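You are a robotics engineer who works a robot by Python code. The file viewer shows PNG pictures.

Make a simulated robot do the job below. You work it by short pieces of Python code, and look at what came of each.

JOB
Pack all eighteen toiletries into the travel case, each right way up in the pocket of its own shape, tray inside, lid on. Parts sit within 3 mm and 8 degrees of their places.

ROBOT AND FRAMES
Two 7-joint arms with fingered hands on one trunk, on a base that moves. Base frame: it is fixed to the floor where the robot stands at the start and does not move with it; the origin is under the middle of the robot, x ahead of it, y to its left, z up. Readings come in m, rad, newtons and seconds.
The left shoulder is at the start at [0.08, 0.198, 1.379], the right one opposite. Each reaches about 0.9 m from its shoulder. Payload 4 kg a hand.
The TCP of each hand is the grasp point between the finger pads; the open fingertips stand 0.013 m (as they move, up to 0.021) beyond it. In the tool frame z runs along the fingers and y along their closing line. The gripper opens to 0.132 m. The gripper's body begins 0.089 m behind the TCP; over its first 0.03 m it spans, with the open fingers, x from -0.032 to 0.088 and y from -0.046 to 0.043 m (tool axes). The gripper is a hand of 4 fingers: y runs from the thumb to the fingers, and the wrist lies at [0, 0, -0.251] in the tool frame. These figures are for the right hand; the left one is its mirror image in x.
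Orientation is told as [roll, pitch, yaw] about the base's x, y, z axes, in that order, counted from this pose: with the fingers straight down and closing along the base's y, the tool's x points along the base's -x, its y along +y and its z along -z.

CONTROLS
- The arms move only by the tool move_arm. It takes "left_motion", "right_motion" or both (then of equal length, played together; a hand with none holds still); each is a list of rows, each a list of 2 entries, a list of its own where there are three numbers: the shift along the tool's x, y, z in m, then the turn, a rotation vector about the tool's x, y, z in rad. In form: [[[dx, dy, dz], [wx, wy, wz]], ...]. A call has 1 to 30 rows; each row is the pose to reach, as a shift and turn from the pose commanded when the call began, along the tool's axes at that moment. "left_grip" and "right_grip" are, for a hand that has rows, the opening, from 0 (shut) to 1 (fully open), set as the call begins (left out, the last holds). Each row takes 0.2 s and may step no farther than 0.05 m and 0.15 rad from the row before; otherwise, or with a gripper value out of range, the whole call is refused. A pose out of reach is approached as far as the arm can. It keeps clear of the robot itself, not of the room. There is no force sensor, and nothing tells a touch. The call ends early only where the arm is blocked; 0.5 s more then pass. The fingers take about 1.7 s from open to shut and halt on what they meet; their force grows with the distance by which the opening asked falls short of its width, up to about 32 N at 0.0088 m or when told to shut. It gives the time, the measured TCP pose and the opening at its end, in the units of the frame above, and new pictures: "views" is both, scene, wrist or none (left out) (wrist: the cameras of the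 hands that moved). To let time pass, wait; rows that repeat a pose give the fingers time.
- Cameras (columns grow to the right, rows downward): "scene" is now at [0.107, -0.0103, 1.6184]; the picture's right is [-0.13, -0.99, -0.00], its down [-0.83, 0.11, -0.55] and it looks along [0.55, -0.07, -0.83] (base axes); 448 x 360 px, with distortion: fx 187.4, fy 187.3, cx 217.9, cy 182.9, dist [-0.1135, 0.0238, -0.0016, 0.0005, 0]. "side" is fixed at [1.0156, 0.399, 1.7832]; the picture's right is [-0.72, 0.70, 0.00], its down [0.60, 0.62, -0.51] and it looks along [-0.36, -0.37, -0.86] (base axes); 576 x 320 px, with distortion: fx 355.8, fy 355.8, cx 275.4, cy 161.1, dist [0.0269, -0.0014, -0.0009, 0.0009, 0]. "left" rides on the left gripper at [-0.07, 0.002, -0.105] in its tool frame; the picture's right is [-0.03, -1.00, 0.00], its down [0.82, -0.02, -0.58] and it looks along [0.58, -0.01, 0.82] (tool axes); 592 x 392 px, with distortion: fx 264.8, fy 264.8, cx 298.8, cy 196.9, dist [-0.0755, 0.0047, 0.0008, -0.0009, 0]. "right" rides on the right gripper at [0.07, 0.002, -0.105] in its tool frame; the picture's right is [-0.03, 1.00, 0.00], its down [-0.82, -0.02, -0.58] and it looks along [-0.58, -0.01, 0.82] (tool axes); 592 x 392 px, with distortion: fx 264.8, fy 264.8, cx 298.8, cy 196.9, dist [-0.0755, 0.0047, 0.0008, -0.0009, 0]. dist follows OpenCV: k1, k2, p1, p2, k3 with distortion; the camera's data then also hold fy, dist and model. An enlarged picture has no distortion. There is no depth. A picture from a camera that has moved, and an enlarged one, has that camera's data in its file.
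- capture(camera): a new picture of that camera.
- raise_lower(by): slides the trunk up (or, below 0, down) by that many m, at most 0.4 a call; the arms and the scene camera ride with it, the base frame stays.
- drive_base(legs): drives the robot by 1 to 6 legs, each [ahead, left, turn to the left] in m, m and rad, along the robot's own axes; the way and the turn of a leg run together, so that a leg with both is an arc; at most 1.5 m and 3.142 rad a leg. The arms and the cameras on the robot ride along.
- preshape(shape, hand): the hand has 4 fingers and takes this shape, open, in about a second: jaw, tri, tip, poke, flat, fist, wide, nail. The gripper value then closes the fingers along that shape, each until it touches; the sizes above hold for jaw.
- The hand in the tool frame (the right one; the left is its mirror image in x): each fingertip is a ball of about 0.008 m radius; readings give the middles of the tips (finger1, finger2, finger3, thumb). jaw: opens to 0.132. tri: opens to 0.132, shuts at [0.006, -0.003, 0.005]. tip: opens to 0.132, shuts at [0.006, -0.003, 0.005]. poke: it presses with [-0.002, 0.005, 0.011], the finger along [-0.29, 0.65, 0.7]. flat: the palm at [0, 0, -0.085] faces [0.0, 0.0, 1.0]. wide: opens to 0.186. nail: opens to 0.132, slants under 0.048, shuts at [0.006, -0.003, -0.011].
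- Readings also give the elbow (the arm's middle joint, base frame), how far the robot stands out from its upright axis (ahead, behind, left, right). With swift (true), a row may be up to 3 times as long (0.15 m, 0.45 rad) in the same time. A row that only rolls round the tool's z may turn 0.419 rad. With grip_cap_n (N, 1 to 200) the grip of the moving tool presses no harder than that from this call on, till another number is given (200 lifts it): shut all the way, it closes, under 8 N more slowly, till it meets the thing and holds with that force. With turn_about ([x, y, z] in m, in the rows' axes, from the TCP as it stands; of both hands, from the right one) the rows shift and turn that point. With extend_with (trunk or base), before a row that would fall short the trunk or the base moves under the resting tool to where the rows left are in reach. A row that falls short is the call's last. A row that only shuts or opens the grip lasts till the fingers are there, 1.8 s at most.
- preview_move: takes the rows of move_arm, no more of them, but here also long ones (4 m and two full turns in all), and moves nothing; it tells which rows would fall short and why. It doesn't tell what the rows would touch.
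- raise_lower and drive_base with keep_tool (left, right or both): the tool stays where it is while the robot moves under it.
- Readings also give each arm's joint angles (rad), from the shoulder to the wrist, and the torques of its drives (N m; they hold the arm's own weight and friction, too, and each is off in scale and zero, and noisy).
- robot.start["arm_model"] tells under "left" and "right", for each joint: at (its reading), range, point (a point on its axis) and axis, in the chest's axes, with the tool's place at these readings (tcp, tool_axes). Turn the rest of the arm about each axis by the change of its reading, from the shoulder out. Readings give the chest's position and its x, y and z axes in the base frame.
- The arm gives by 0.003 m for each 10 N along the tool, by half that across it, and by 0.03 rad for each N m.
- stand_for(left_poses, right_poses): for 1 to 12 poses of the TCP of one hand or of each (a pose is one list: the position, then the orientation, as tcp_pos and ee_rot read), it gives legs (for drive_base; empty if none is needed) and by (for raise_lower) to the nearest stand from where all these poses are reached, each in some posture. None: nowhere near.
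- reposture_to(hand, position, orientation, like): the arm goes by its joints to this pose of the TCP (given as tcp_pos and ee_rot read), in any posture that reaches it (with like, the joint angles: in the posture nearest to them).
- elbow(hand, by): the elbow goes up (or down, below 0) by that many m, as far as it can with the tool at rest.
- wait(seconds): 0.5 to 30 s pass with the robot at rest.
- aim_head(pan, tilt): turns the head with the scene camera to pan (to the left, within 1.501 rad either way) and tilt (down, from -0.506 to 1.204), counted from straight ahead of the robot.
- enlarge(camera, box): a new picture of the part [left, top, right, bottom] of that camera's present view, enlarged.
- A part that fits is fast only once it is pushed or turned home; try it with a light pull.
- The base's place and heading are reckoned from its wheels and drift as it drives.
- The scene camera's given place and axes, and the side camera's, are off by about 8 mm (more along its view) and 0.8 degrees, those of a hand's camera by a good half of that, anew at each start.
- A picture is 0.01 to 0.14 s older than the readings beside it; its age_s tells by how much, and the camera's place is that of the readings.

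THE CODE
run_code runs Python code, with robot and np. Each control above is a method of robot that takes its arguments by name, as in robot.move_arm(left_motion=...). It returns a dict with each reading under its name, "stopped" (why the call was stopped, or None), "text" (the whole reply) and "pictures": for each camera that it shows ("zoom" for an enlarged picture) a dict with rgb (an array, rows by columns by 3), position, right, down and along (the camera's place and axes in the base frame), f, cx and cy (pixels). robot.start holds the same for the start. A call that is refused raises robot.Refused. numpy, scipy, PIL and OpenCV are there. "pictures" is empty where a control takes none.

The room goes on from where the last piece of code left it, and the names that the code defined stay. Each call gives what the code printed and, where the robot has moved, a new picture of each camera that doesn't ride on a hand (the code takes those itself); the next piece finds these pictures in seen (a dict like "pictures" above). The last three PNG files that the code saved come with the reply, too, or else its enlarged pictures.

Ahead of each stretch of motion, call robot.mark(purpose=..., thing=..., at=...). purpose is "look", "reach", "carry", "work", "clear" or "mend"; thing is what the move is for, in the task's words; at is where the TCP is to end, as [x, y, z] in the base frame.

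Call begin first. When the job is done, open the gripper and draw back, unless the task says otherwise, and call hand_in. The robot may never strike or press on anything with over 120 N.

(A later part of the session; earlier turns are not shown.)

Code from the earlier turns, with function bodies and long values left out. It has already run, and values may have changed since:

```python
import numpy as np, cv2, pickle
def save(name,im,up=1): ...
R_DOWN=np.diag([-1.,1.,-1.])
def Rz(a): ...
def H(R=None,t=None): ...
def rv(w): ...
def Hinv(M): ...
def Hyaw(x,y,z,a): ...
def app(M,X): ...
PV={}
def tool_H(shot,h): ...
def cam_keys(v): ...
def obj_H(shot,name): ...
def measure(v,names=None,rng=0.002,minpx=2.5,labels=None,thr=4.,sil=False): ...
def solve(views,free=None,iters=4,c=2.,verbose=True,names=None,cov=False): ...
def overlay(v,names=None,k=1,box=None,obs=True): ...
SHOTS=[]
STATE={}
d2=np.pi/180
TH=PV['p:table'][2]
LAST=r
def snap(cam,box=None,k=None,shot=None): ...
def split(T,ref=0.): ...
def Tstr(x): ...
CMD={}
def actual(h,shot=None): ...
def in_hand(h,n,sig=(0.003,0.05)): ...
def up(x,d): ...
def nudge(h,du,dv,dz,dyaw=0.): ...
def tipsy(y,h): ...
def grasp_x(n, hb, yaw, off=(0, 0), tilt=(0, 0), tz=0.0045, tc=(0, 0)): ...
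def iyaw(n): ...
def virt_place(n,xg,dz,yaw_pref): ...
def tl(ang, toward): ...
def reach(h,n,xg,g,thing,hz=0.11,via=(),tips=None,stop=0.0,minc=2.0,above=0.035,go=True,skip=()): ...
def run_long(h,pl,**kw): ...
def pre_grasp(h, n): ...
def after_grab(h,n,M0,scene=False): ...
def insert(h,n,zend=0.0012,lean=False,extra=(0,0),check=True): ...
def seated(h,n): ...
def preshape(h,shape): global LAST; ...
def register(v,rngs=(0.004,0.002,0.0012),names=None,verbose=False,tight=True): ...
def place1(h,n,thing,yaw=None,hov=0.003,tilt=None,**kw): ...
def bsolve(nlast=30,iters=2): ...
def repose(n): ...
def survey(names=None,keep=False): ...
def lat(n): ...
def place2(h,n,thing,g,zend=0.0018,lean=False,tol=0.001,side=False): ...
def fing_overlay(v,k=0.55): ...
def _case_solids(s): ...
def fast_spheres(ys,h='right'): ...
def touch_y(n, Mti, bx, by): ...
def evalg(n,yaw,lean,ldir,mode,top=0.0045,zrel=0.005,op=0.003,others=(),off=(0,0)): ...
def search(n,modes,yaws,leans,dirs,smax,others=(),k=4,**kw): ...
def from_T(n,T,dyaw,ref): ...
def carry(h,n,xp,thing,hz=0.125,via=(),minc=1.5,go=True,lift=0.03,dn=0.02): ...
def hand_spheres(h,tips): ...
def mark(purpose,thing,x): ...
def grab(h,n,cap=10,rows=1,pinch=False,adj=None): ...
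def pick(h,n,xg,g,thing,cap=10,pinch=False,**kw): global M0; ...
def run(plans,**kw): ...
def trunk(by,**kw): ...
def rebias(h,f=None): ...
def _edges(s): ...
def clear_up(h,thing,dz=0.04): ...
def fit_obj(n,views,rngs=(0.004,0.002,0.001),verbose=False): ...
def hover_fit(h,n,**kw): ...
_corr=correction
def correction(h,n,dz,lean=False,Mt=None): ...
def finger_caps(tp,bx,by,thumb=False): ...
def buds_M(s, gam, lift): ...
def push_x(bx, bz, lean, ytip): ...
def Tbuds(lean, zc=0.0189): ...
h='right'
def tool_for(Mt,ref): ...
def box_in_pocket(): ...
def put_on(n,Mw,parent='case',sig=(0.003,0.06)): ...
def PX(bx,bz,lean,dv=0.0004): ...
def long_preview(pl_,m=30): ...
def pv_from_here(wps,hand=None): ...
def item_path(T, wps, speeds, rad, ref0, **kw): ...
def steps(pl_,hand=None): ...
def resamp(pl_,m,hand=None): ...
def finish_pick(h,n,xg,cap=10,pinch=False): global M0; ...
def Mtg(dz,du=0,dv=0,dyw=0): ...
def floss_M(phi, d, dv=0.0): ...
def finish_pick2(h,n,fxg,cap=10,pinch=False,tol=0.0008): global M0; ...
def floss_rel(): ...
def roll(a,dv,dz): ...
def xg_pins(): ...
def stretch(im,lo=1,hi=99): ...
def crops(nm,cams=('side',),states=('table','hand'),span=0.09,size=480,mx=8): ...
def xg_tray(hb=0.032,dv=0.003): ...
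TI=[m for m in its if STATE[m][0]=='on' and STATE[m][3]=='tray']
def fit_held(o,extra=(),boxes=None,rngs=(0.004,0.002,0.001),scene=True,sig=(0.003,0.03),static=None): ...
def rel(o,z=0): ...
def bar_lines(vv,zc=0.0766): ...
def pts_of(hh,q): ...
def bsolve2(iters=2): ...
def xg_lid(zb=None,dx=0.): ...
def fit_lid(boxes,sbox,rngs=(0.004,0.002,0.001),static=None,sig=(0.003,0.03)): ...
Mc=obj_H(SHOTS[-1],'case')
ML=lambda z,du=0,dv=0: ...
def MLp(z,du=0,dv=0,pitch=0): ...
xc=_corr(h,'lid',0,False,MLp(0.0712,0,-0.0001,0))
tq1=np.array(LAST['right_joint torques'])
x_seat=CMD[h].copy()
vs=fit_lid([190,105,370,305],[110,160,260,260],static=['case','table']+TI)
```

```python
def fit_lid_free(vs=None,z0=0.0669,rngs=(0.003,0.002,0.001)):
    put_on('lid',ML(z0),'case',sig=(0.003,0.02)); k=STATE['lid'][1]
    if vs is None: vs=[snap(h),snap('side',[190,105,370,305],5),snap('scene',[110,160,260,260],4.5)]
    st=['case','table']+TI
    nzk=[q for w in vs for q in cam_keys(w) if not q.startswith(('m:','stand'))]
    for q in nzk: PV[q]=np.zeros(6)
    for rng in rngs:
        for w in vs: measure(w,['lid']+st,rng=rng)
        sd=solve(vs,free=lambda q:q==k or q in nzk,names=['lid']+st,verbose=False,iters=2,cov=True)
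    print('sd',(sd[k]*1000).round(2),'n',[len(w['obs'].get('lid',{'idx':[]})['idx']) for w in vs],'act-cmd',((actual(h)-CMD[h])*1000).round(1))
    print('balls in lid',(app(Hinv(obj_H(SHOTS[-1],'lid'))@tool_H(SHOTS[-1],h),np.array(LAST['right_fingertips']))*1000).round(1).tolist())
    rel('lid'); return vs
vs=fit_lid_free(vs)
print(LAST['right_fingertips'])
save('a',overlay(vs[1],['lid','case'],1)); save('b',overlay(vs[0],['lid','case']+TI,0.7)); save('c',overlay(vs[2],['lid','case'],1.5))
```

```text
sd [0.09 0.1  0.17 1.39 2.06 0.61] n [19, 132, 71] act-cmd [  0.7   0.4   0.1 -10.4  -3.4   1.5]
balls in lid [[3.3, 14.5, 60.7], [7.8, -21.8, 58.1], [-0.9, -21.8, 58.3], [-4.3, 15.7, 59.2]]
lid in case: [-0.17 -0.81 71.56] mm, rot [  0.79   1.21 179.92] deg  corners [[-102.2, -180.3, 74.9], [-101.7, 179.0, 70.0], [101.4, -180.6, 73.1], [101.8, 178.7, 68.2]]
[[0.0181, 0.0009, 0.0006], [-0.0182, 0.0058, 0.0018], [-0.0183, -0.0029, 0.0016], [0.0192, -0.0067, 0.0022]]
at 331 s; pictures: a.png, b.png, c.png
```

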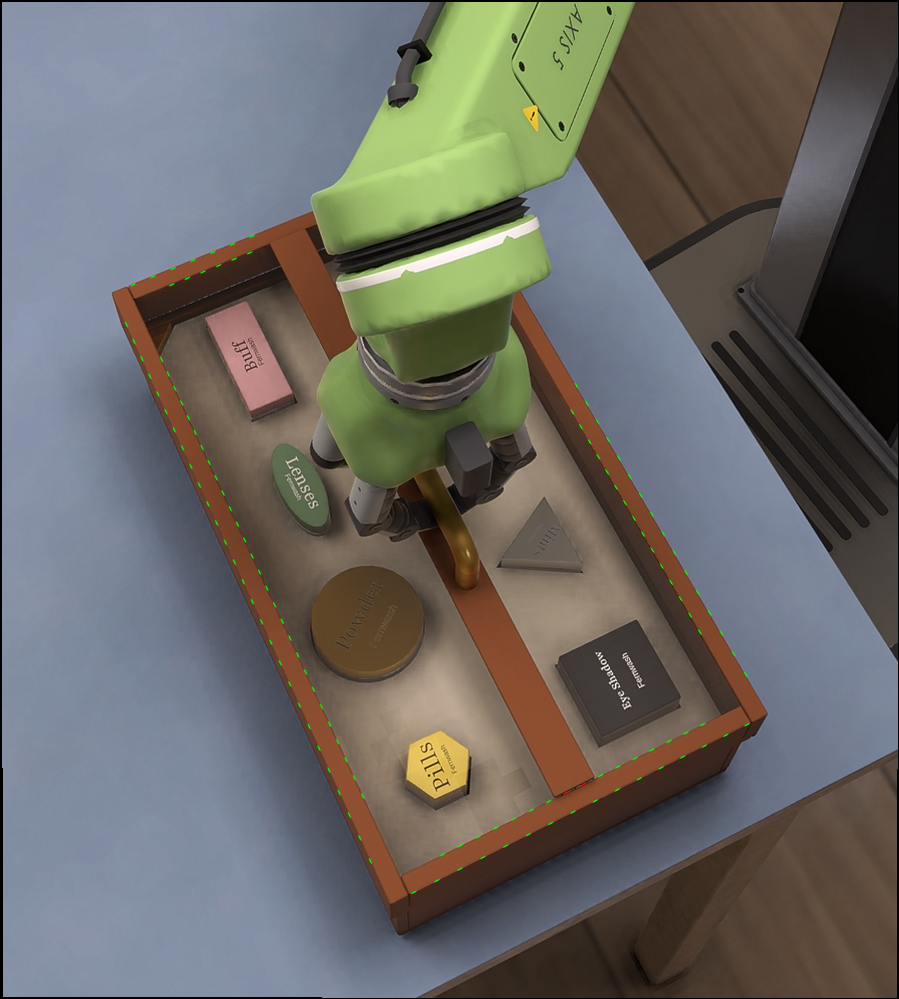

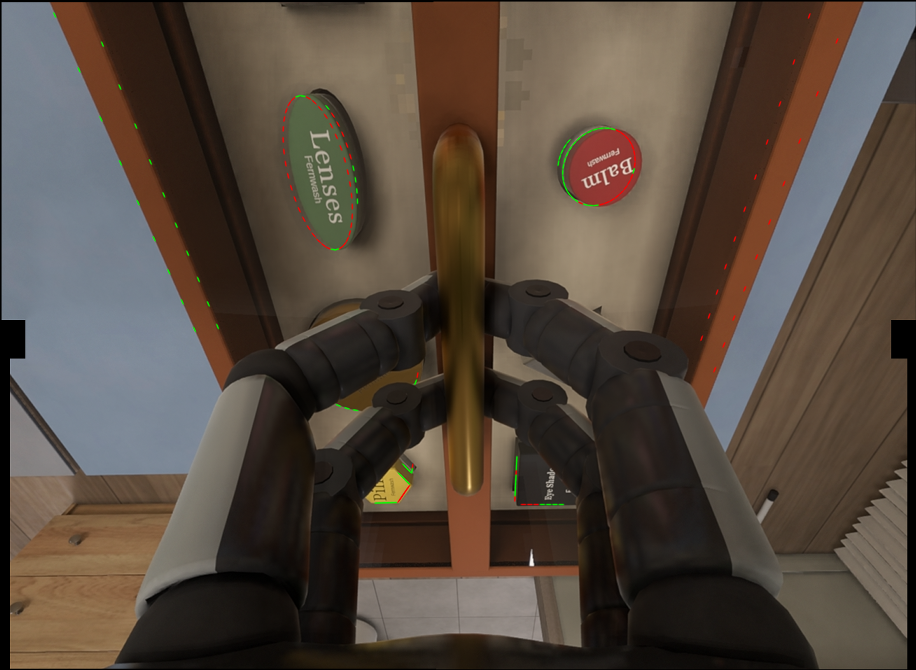

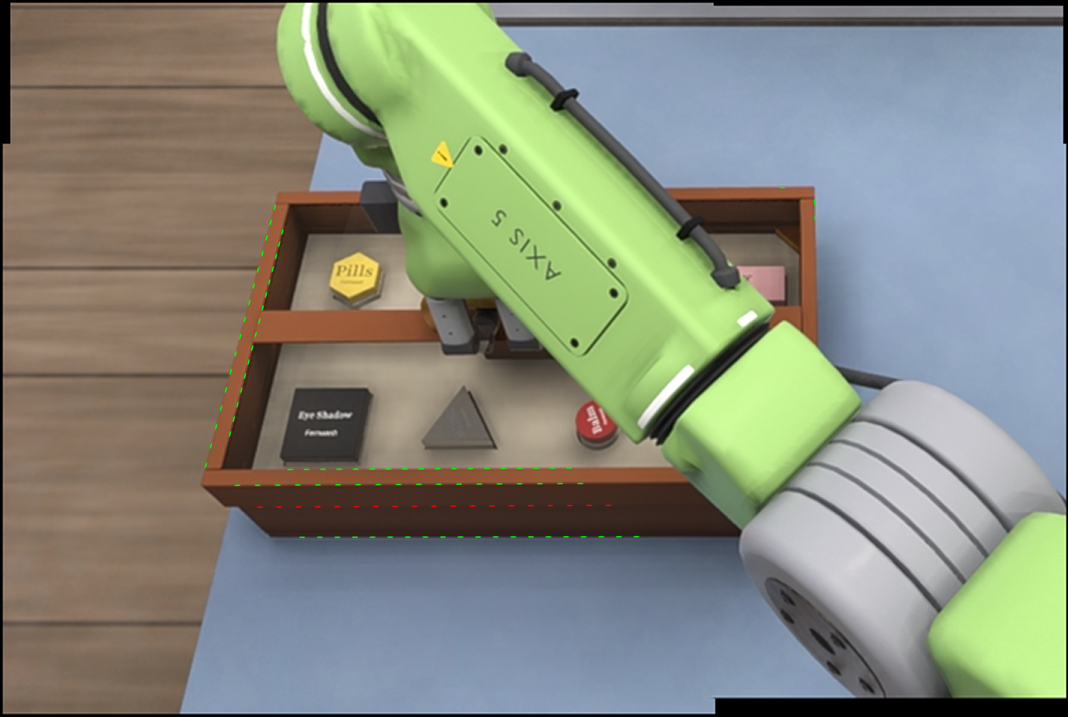

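```python
vs=[snap(h),snap('side',[190,105,370,305],5),snap('scene',[110,160,260,260],4.5)]
def fit_lid2(vs,Minit,rngs=(0.003,0.0015,0.001),free=True):
    put_on('lid',Minit,'case',sig=(0.003,0.02)); k=STATE['lid'][1]; st=['case','table']+TI
    nzk=[q for w in vs for q in cam_keys(w) if not q.startswith(('m:','stand'))]
    for q in nzk: PV[q]=np.zeros(6)
    for rng in(0.006,0.003,0.0015):
        measure(vs[0],TI,rng=rng,labels=['top']); solve([vs[0]],free=lambda q:q in nzk,names=TI,verbose=False,iters=2)
    for rng in rngs:
        for w in vs[1:]: measure(w,['lid']+st,rng=rng)
        solve(vs[1:],free=lambda q:q==k or q.startswith('n:c'),names=['lid']+st,verbose=False,iters=2)
    for rng in(0.0015,0.001):
        for w in vs: measure(w,['lid']+st,rng=rng)
        sd=solve(vs,free=lambda q:q==k or q in nzk,names=['lid']+st,verbose=False,iters=2,cov=True)
    print('sd',(sd[k]*1000).round(2),'n',[len(w['obs'].get('lid',{'idx':[]})['idx']) for w in vs],'act-cmd',((actual(h)-CMD[h])*1000).round(1))
    print('balls in lid',(app(Hinv(obj_H(SHOTS[-1],'lid'))@tool_H(SHOTS[-1],h),np.array(LAST['right_fingertips']))*1000).round(1).tolist())
    return rel('lid')
D,C=fit_lid2(vs,ML(0.0715))
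save('a',overlay(vs[1],['lid','case'],1)); save('b',overlay(vs[0],['lid','case']+TI,0.7))
print(robot.capture(camera='right')['text'][:1200])
```

```text
sd [0.05 0.09 0.12 1.09 1.23 0.56] n [40, 132, 73] act-cmd [ 2.5 -0.3 -0.8 -5.  -1.1  1.7]
balls in lid [[1.2, 14.7, 59.1], [5.9, -21.5, 56.7], [-2.8, -21.6, 56.9], [-6.4, 15.9, 57.6]]
lid in case: [ 0.27 -0.71 72.26] mm, rot [  0.05   1.26 179.99] deg  corners [[-101.5, -180.4, 74.8], [-101.5, 179.0, 69.8], [102.0, -180.4, 74.7], [102.1, 178.9, 69.7]]
taken
at 331 s; pictures: a.png, b.png
```

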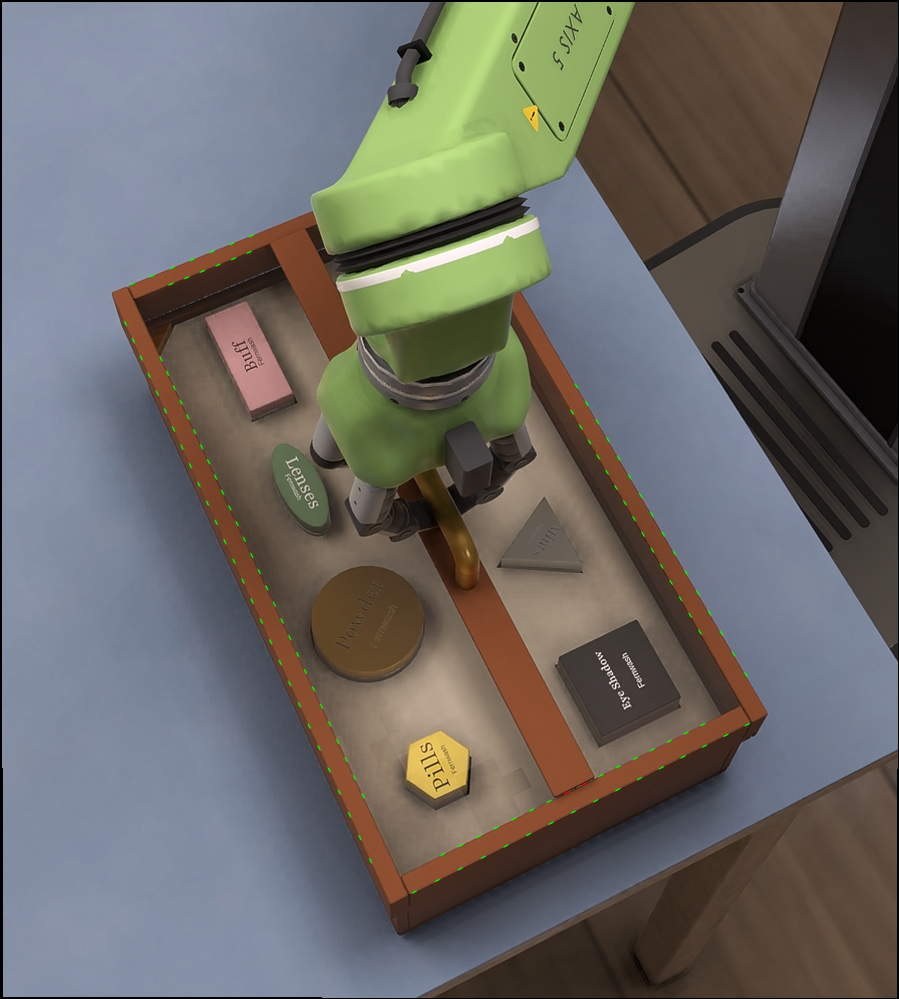

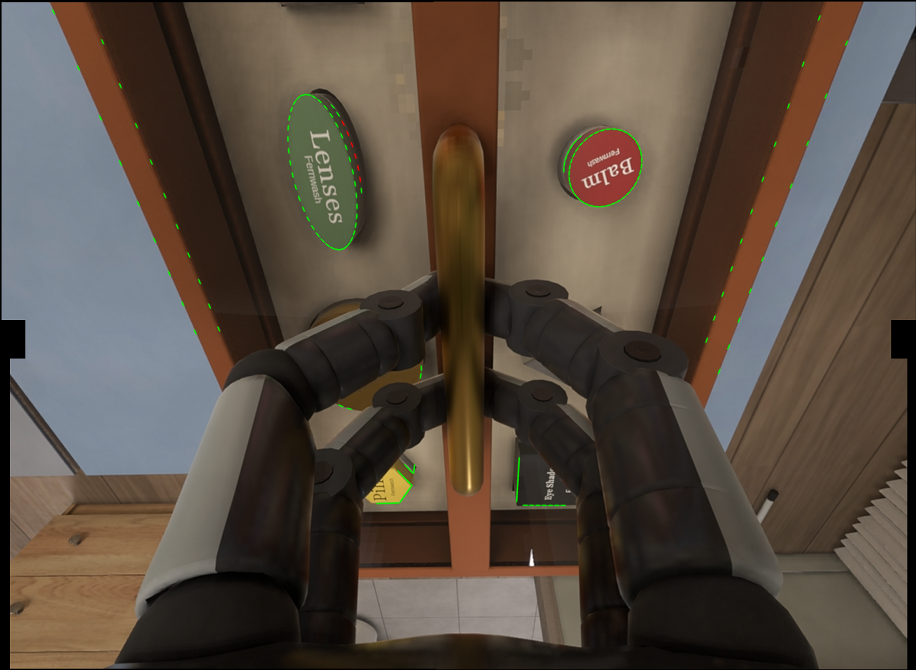

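```python
in_hand(h,'lid')
xc=_corr(h,'lid',0,True,MLp(0.079,0,0,0)); print(((xc-CMD[h])*1000).round(2))
mark('mend','lid',xc)
run({h:np.array([CMD[h]+(xc-CMD[h])*a for a in(0.55,1)])})
vs=[snap(h),snap('side',[190,105,370,305],5),snap('scene',[110,160,260,260],4.5)]
D,C=fit_lid2(vs,ML(0.079))
save('a',overlay(vs[1],['lid','case'],1)); save('b',overlay(vs[0],['lid','case']+TI,0.7))
```

```text
[-0.32 -0.02  6.8   0.04 13.1  -4.86]
right n=2 t=331.7 at [ 0.2111  0.2763  0.1389 90.14   -1.8     0.61  ] read-cmd [ 0.4  0.8 -0.8 -5.7 -3.1  2.9] w 0.0001 chest 1.3945
sd [0.05 0.08 0.12 1.08 1.19 0.57] n [41, 133, 72] act-cmd [ 2.1  0.3 -0.3 -5.6 -2.7  2. ]
balls in lid [[1.0, 13.6, 59.1], [3.4, -22.0, 58.7], [-5.2, -21.7, 56.7], [-3.4, 14.9, 58.8]]
lid in case: [ 0.62 -0.72 77.03] mm, rot [ -3.08   0.88 179.96] deg  corners [[-101.2, -180.4, 75.3], [-101.0, 179.0, 71.8], [102.3, -180.4, 82.3], [102.4, 178.9, 78.7]]
at 332 s; pictures: scene, side, a.png, b.png
```

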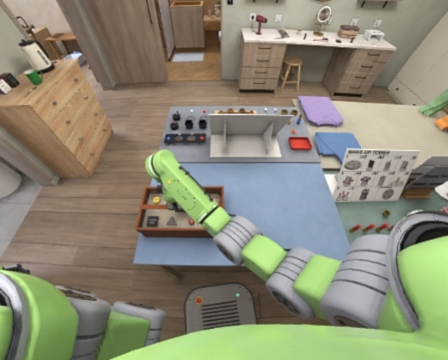

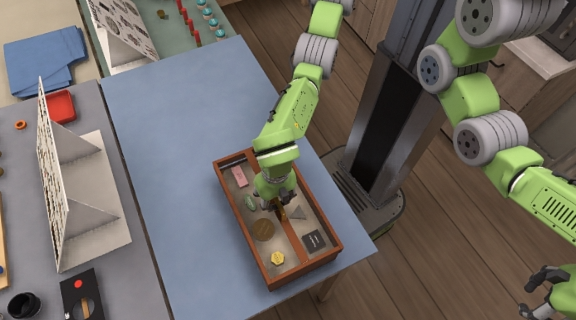

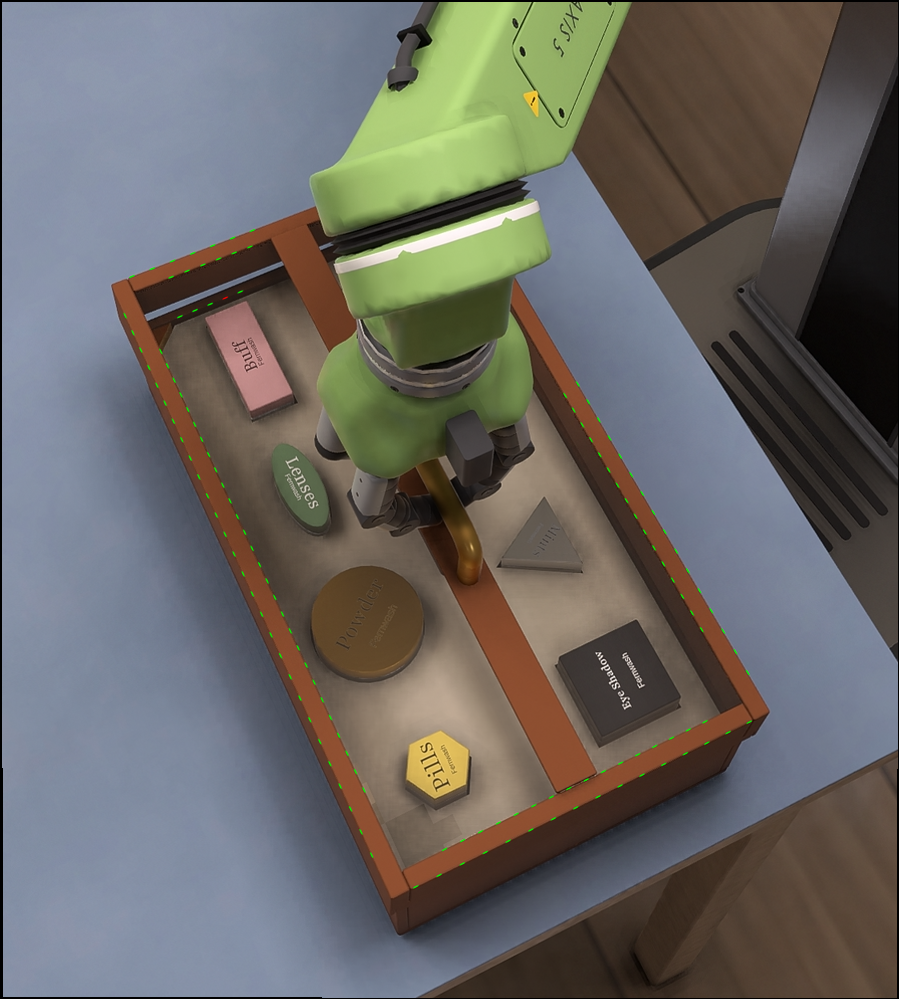

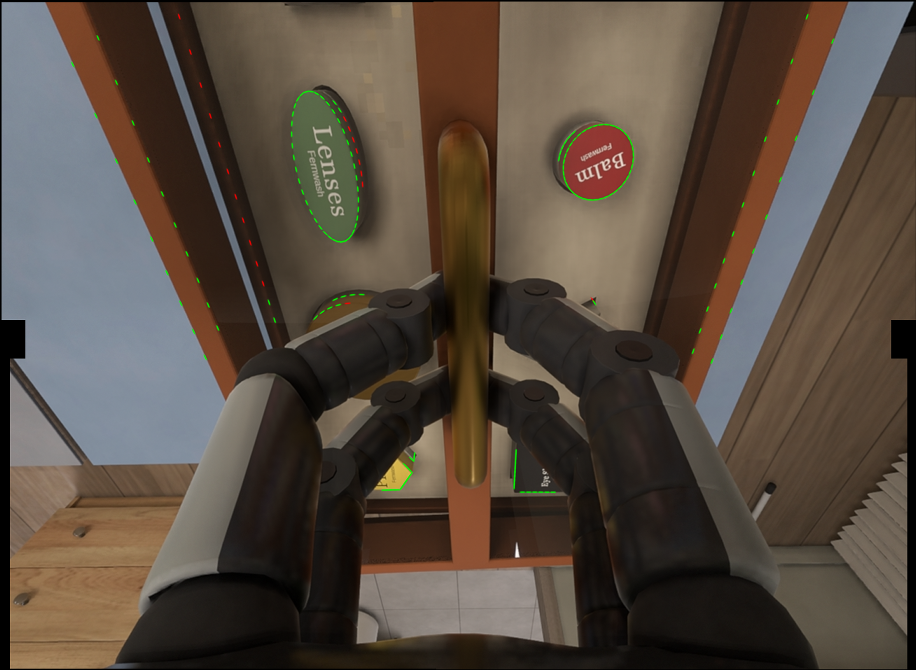

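```python
in_hand(h,'lid')
xc=_corr(h,'lid',0,True,MLp(0.0675,0.0003,-0.0004,0)); print(((xc-CMD[h])*1000).round(2))
mark('carry','lid',xc)
run({h:np.array([CMD[h]+(xc-CMD[h])*np.array([a,a,b,a,a,a]) for a,b in[(0.5,0.2),(0.9,0.5),(1,0.8),(1,1)]])})
vs=[snap(h),snap('side',[190,105,370,305],5),snap('scene',[110,160,260,260],4.5)]
D,C=fit_lid2(vs,ML(0.068))
save('a',overlay(vs[1],['lid','case'],1)); save('b',overlay(vs[0],['lid','case']+TI,0.7))
```

```text
[ 1.61 -0.82 -9.47  0.89 19.96 29.48]
right n=4 t=332.9 at [ 0.2129  0.276   0.1294 90.19   -0.65    2.3   ] read-cmd [ 1.4  0.2 -0.2 -4.9 -0.7 -3.5] w 0.0006 chest 1.3946
sd [0.05 0.09 0.11 1.1  1.16 0.57] n [42, 132, 79] act-cmd [ 2.4 -0.2 -0.  -4.5 -0.6 -3.5]
balls in lid [[-0.6, 14.9, 49.6], [1.0, -21.1, 50.6], [-7.6, -20.9, 48.7], [-4.7, 15.0, 52.8]]
lid in case: [-2.03  0.21 75.81] mm, rot [ -0.14  -0.11 178.93] deg  corners [[-107.1, -177.5, 75.4], [-100.5, 181.7, 75.9], [96.4, -181.3, 75.7], [103.1, 178.0, 76.2]]
at 333 s; pictures: scene, side, a.png, b.png
```

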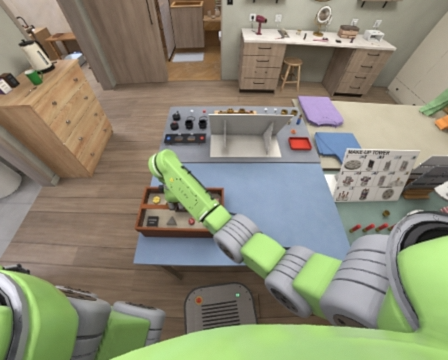

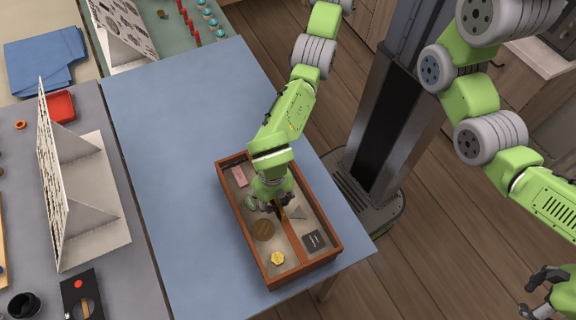

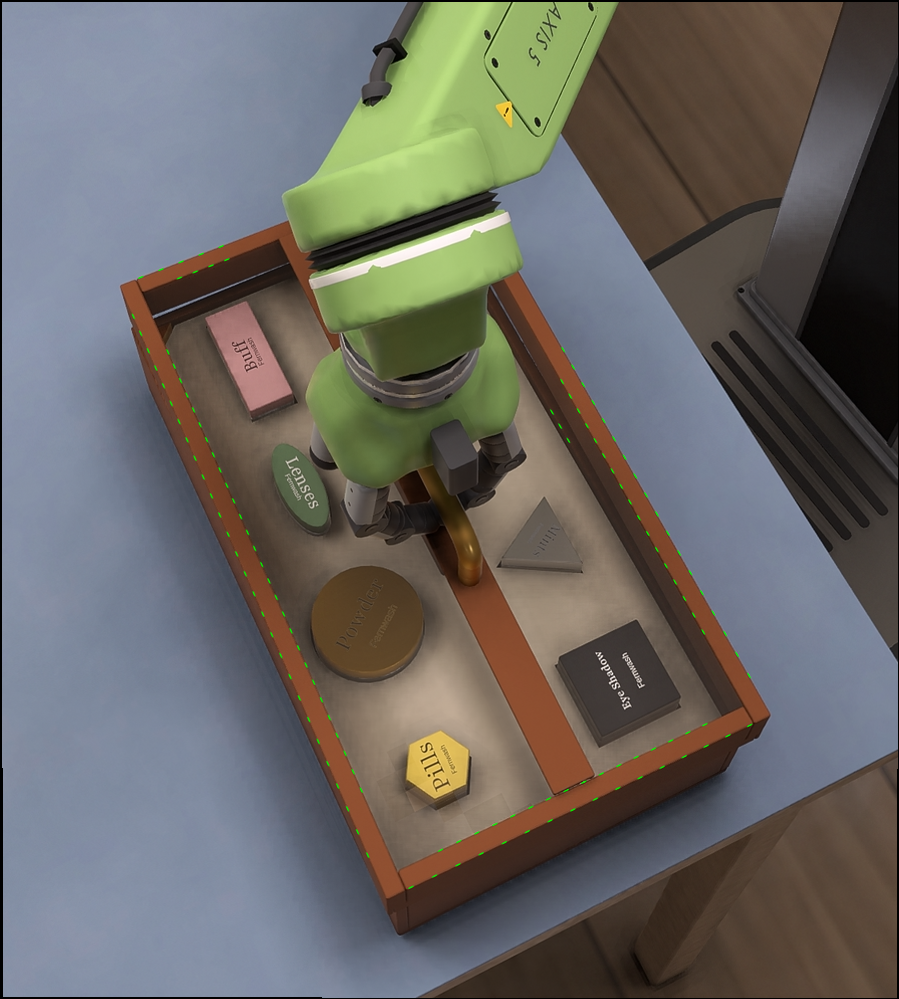

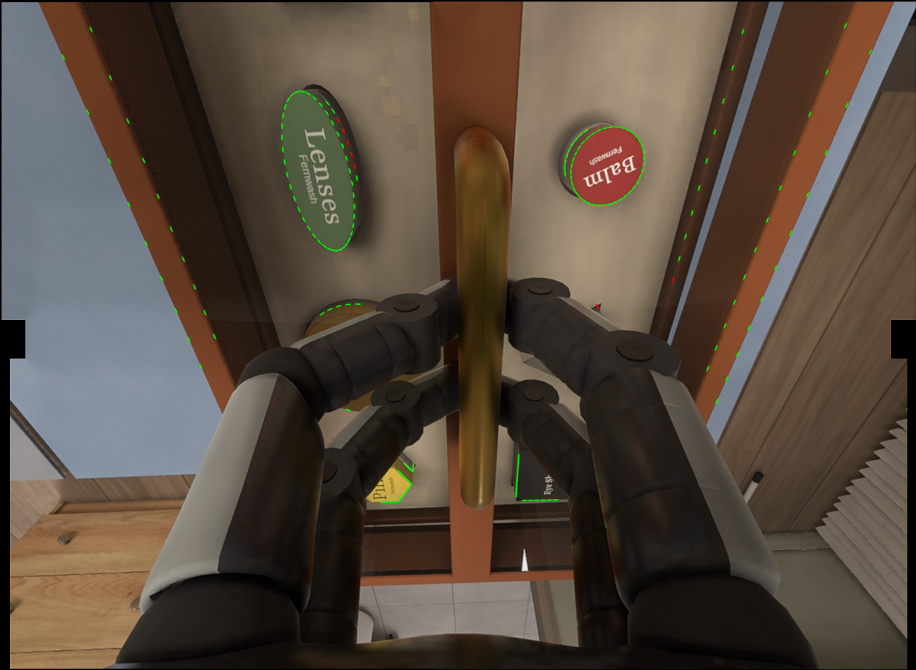

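```python
e=actual(h)-CMD[h]; Ml=obj_H(SHOTS[-1],'lid')
yl=np.arctan2(Ml[1,0],Ml[0,0])
xg=split(Hyaw(*app(Ml,[0,0,0.0762+0.005]),yl)@H(Rz(-90*d2)@R_DOWN),TH+90*d2); xg[4:]=0
xc=xg-e*[1,1,0.5,1,0.5,0.5]; print(Tstr(xg),Tstr(xc),Tstr(CMD[h]))
x0=CMD[h].copy(); dz=(xc-x0)[2]
pl=np.array([up(x0,0.003),up(x0,0.0045),up(x0,0.005)]+[up(x0,0.005)+(xc-up(x0,0.005))*a for a in(0.3,0.7,1)])
mark('mend','lid',xg); run({h:pl},grip={h:(0.022-0.008)/0.066})
vs=[snap(h),snap('side',[190,105,370,305],5),snap('scene',[110,160,260,260],4.5)]
D,C=fit_lid2(vs,Ml)
save('b',overlay(vs[0],['lid','case']+TI,0.7))
```

```text
[ 0.2117  0.2735  0.157  89.03    0.      0.    ] [ 0.2093  0.273   0.157  89.29    0.02    0.1   ] [ 0.2129  0.276   0.1294 90.19   -0.65    2.3   ]
right n=6 t=334.6 at [ 0.2093  0.273   0.157  89.29    0.02    0.1   ] read-cmd [ 1.4 -1.  -0.6 -2.9  1.9  1.7] w 0.0268 chest 1.3946
sd [0.05 0.09 0.12 1.07 1.32 0.56] n [42, 135, 77] act-cmd [ 2.1 -0.2 -0.7 -3.2  1.9  2.5]
balls in lid [[21.0, 17.9, 76.1], [22.1, -18.0, 75.0], [-21.8, -18.1, 74.9], [-21.6, 18.8, 75.0]]
lid in case: [-2.04  0.16 75.91] mm, rot [ -0.1   -0.01 178.94] deg  corners [[-107.1, -177.6, 75.8], [-100.5, 181.7, 75.8], [96.4, -181.4, 76.0], [103.0, 177.9, 76.1]]
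at 335 s; pictures: scene, side, b.png
```

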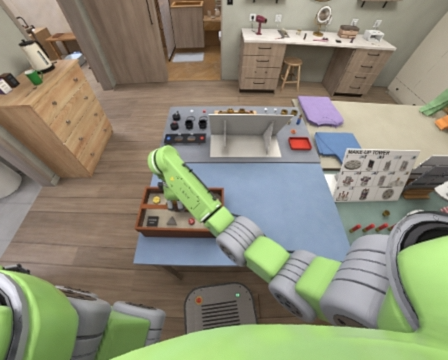

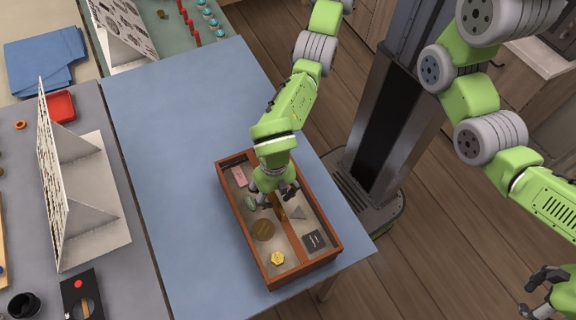

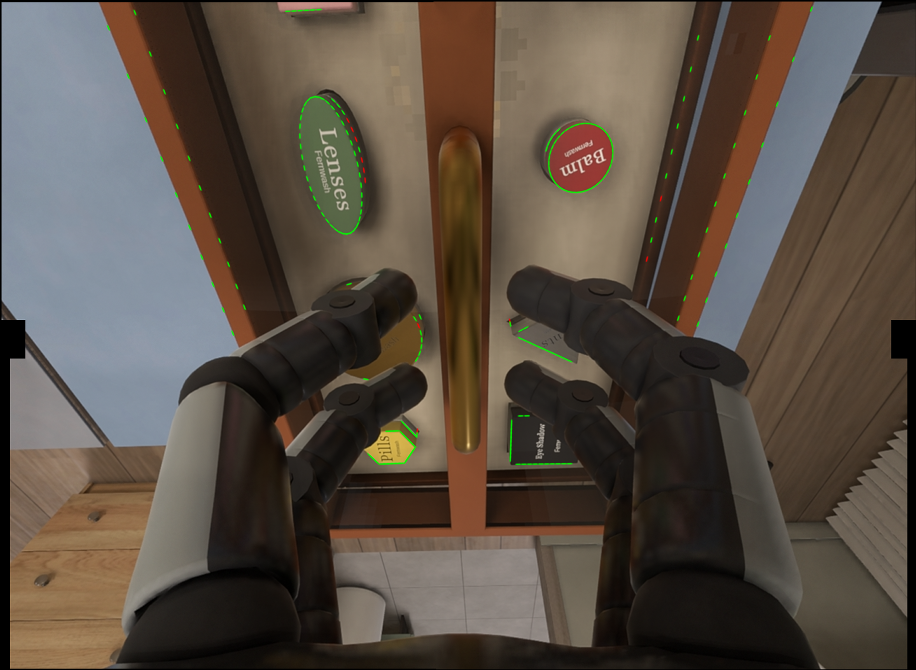

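```python
r=run({h:[up(CMD[h],0.0007)]*7},grip={h:0.},cap=200,check=False); t_=np.array(r['right_fingertips']); print((t_*1000).round(1).tolist())
vs=[snap(h),snap('side',[190,105,370,305],5),snap('scene',[110,160,260,260],4.5)]
D,C=fit_lid2(vs,obj_H(SHOTS[-1],'lid')); print(np.array(LAST['right_joint torques'])-tq1)
save('b',overlay(vs[0],['lid','case']+TI,0.7))
```

```text
right n=7 t=336.8 at [ 0.2093  0.273   0.1577 89.29    0.02    0.1   ] read-cmd [ 1.2  0.1 -0.4 -2.9 -0.2  4.6] w 0.0065 chest 1.3946
[[18.6, 10.2, 4.1], [-18.0, 10.6, 4.7], [-17.8, -9.8, 4.0], [17.8, -9.2, 3.8]]
sd [0.05 0.09 0.12 1.08 1.34 0.56] n [43, 135, 76] act-cmd [ 2.2  0.1 -0.1 -1.9 -0.6  4.3]
balls in lid [[10.0, 18.5, 77.8], [10.5, -18.1, 77.1], [-9.9, -18.0, 77.6], [-9.4, 17.6, 77.9]]
lid in case: [-2.61  0.24 75.83] mm, rot [ -0.08  -0.05 178.94] deg  corners [[-107.7, -177.5, 75.6], [-101.0, 181.8, 75.8], [95.8, -181.3, 75.8], [102.5, 178.0, 76.0]]
[-0.03 -2.83 -1.33 -1.03  0.3   0.25  0.  ]
at 337 s; pictures: scene, side, b.png
```

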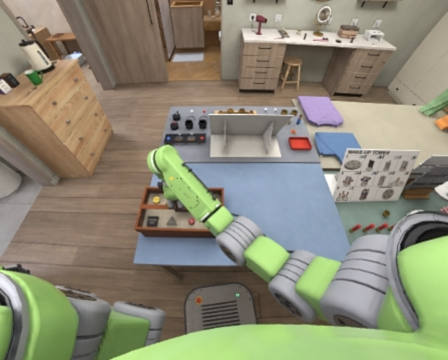

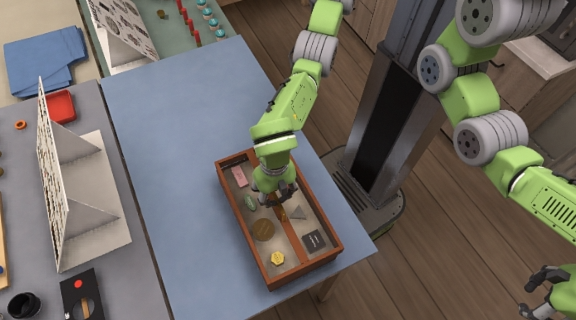

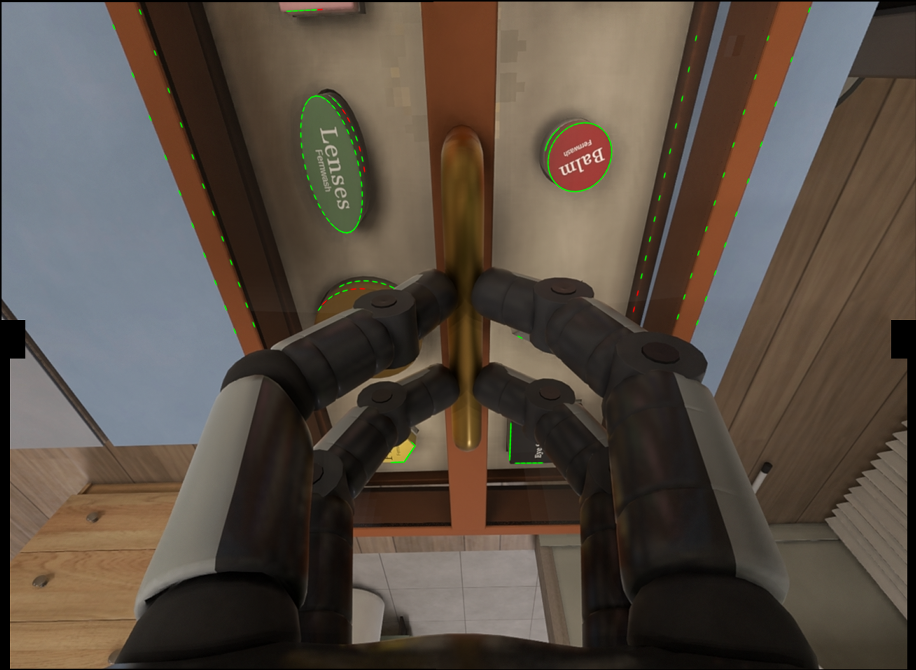

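```python
in_hand(h,'lid')
xc=_corr(h,'lid',0,False,MLp(0.0785,0,0,0)); print(((xc-CMD[h])*1000).round(2))
run({h:np.array([CMD[h]+(xc-CMD[h])*np.array([a,a,b,a,a,a]) for a,b in[(0.3,1),(1,1)]])})
vs=[snap(h),snap('side',[190,105,370,305],5),snap('scene',[110,160,260,260],4.5)]
D,C=fit_lid2(vs,obj_H(SHOTS[-1],'lid')); print(np.array(LAST['right_joint torques'])-tq1)
save('b',overlay(vs[0],['lid','case']+TI,0.7))
```

```text
[ 2.4  -1.05  2.67 18.57  0.    0.  ]
right n=2 t=337.7 at [ 0.2119  0.2727  0.1604 90.36    0.02    0.1   ] read-cmd [ 0.9 -1.3 -0.4 -4.4 -2.2  2. ] w 0.0045 chest 1.3945
sd [0.16 0.1  0.24 1.55 2.87 1.25] n [4, 59, 76] act-cmd [ 2.3  0.1 -0.4 -3.8 -0.8  2.3]
balls in lid [[9.0, 19.6, 75.6], [7.8, -16.3, 79.5], [-0.9, -16.4, 78.9], [2.3, 19.9, 80.4]]
lid in case: [-0.59 -1.34 79.55] mm, rot [  3.88   3.75 179.27] deg  corners [[-104.1, -179.6, 91.5], [-100.4, 179.4, 76.4], [99.2, -182.1, 82.7], [103.0, 176.9, 67.6]]
[ 0.1  -3.22 -1.9  -0.99 -0.15 -0.05 -0.08]
at 338 s; pictures: scene, side, b.png
```

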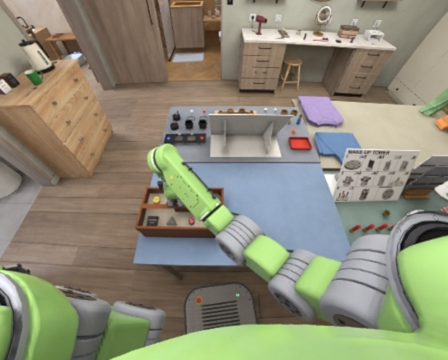

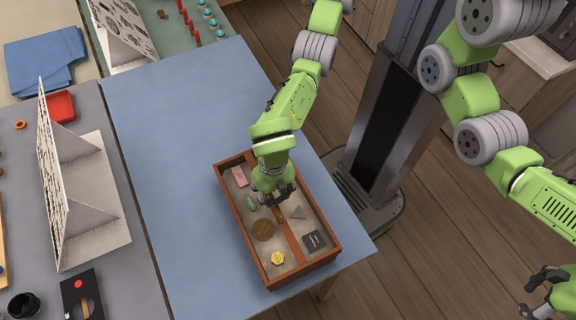

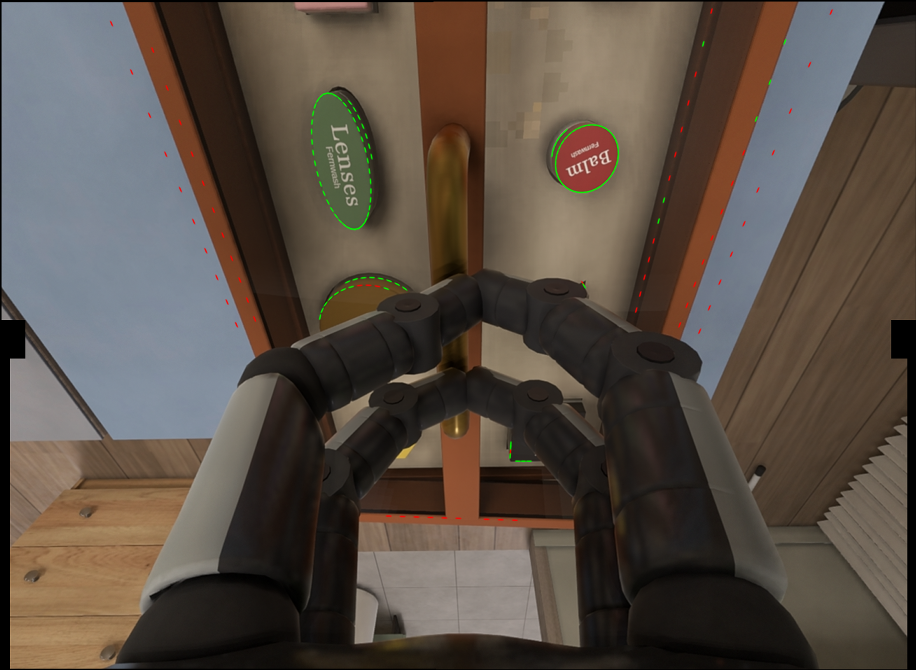

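```python
save('s',vs[1]['p']['rgb'],1.1); save('c',vs[2]['p']['rgb'],1.7)
best=[]
for z,pr,ro in[(0.067,0,0),(0.0715,0,2.4),(0.0715,0,-2.4),(0.0715,1.35,0),(0.0715,-1.35,0),(0.0758,0,0)]:
    Mi=Mc@H(rv([pr*d2,ro*d2,0])@Rz(np.pi),[0,0,z]); print('init',z,pr,ro)
    D,C=fit_lid2(vs,Mi,rngs=(0.005,0.003,0.0015,0.001)); best.append((sum(len(w_['obs'].get('lid',{'idx':[]})['idx']) for w_ in vs),obj_H(SHOTS[-1],'lid')))
D,C=fit_lid2(vs,max(best,key=lambda b:b[0])[1]); save('b',overlay(vs[0],['lid','case']+TI,0.7))
```

```text
init 0.067 0 0
sd [0.08 0.09 0.17 1.13 2.5  0.84] n [37, 107, 32] act-cmd [ 2.3  0.1 -0.4 -3.7 -1.   2.2]
balls in lid [[8.2, 17.3, 87.1], [6.7, -18.7, 89.4], [-2.0, -18.7, 88.5], [1.4, 17.5, 91.7]]
lid in case: [ 1.38 -0.23 69.14] mm, rot [  0.4   -0.17 179.74] deg  corners [[-101.2, -179.4, 69.3], [-99.6, 179.9, 69.9], [102.3, -180.4, 68.4], [104.0, 179.0, 69.0]]
init 0.0715 0 2.4
sd [0.05 0.08 0.12 0.92 1.39 0.56] n [52, 135, 76] act-cmd [ 2.3 -0.  -0.2 -4.   0.1  2.1]
balls in lid [[12.0, 17.9, 84.7], [10.7, -18.1, 87.2], [2.0, -18.2, 86.6], [5.5, 18.0, 89.6]]
lid in case: [ 1.61 -0.07 71.22] mm, rot [  4.35   0.11 179.55] deg  corners [[-101.3, -179.0, 76.4], [-98.8, 180.3, 75.9], [102.0, -180.4, 66.5], [104.5, 178.9, 66.0]]
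init 0.0715 0 -2.4
sd [0.1  0.1  0.18 1.32 2.73 0.94] n [23, 98, 43] act-cmd [ 2.3  0.1 -0.3 -3.8 -1.4  2.4]
balls in lid [[5.0, 16.8, 89.3], [2.9, -19.2, 91.4], [-5.7, -19.1, 90.1], [-2.0, 17.0, 93.6]]
lid in case: [ 1.91 -0.45 67.34] mm, rot [   3.52    0.35 -179.5 ] deg  corners [[-98.3, -180.9, 62.7], [-101.3, 178.4, 64.0], [105.1, -179.3, 70.7], [102.1, 180.0, 72.0]]
init 0.0715 1.35 0
sd [0.05 0.08 0.12 0.92 1.39 0.55] n [52, 135, 76] act-cmd [ 2.3 -0.  -0.2 -4.   0.2  2.1]
balls in lid [[12.0, 17.9, 84.7], [10.7, -18.1, 87.2], [2.0, -18.2, 86.6], [5.4, 18.0, 89.6]]
lid in case: [ 1.62 -0.06 71.22] mm, rot [  4.32   0.1  179.55] deg  corners [[-101.3, -179.0, 76.4], [-98.8, 180.3, 75.9], [102.0, -180.4, 66.6], [104.5, 178.9, 66.1]]
init 0.0715 -1.35 0
sd [0.05 0.08 0.12 0.92 1.39 0.56] n [52, 135, 76] act-cmd [ 2.3 -0.  -0.2 -4.   0.1  2.1]
balls in lid [[12.0, 17.9, 84.7], [10.7, -18.1, 87.2], [2.0, -18.2, 86.6], [5.4, 18.0, 89.6]]
lid in case: [ 1.62 -0.06 71.22] mm, rot [  4.32   0.11 179.55] deg  corners [[-101.3, -179.0, 76.4], [-98.8, 180.3, 75.9], [102.0, -180.4, 66.6], [104.5, 178.9, 66.1]]
init 0.0758 0 0
sd [0.05 0.08 0.12 0.92 1.39 0.56] n [52, 135, 76] act-cmd [ 2.3 -0.  -0.2 -4.   0.2  2.1]
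balls in lid [[12.0, 17.9, 84.7], [10.7, -18.1, 87.2], [2.0, -18.2, 86.6], [5.4, 18.0, 89.6]]
lid in case: [ 1.62 -0.06 71.23] mm, rot [  4.33   0.11 179.55] deg  corners [[-101.3, -179.0, 76.4], [-98.8, 180.3, 75.9], [102.0, -180.4, 66.6], [104.5, 178.9, 66.1]]
sd [0.05 0.08 0.12 0.92 1.39 0.56] n [52, 135, 76] act-cmd [ 2.3 -0.  -0.2 -4.   0.1  2.1]
balls in lid [[12.0, 17.9, 84.7], [10.7, -18.1, 87.2], [2.0, -18.2, 86.6], [5.5, 18.0, 89.6]]
lid in case: [ 1.62 -0.06 71.22] mm, rot [  4.35   0.11 179.55] deg  corners [[-101.3, -179.0, 76.4], [-98.8, 180.3, 75.9], [102.0, -180.4, 66.5], [104.5, 178.9, 66.1]]
at 338 s; pictures: s.png, c.png, b.png
```

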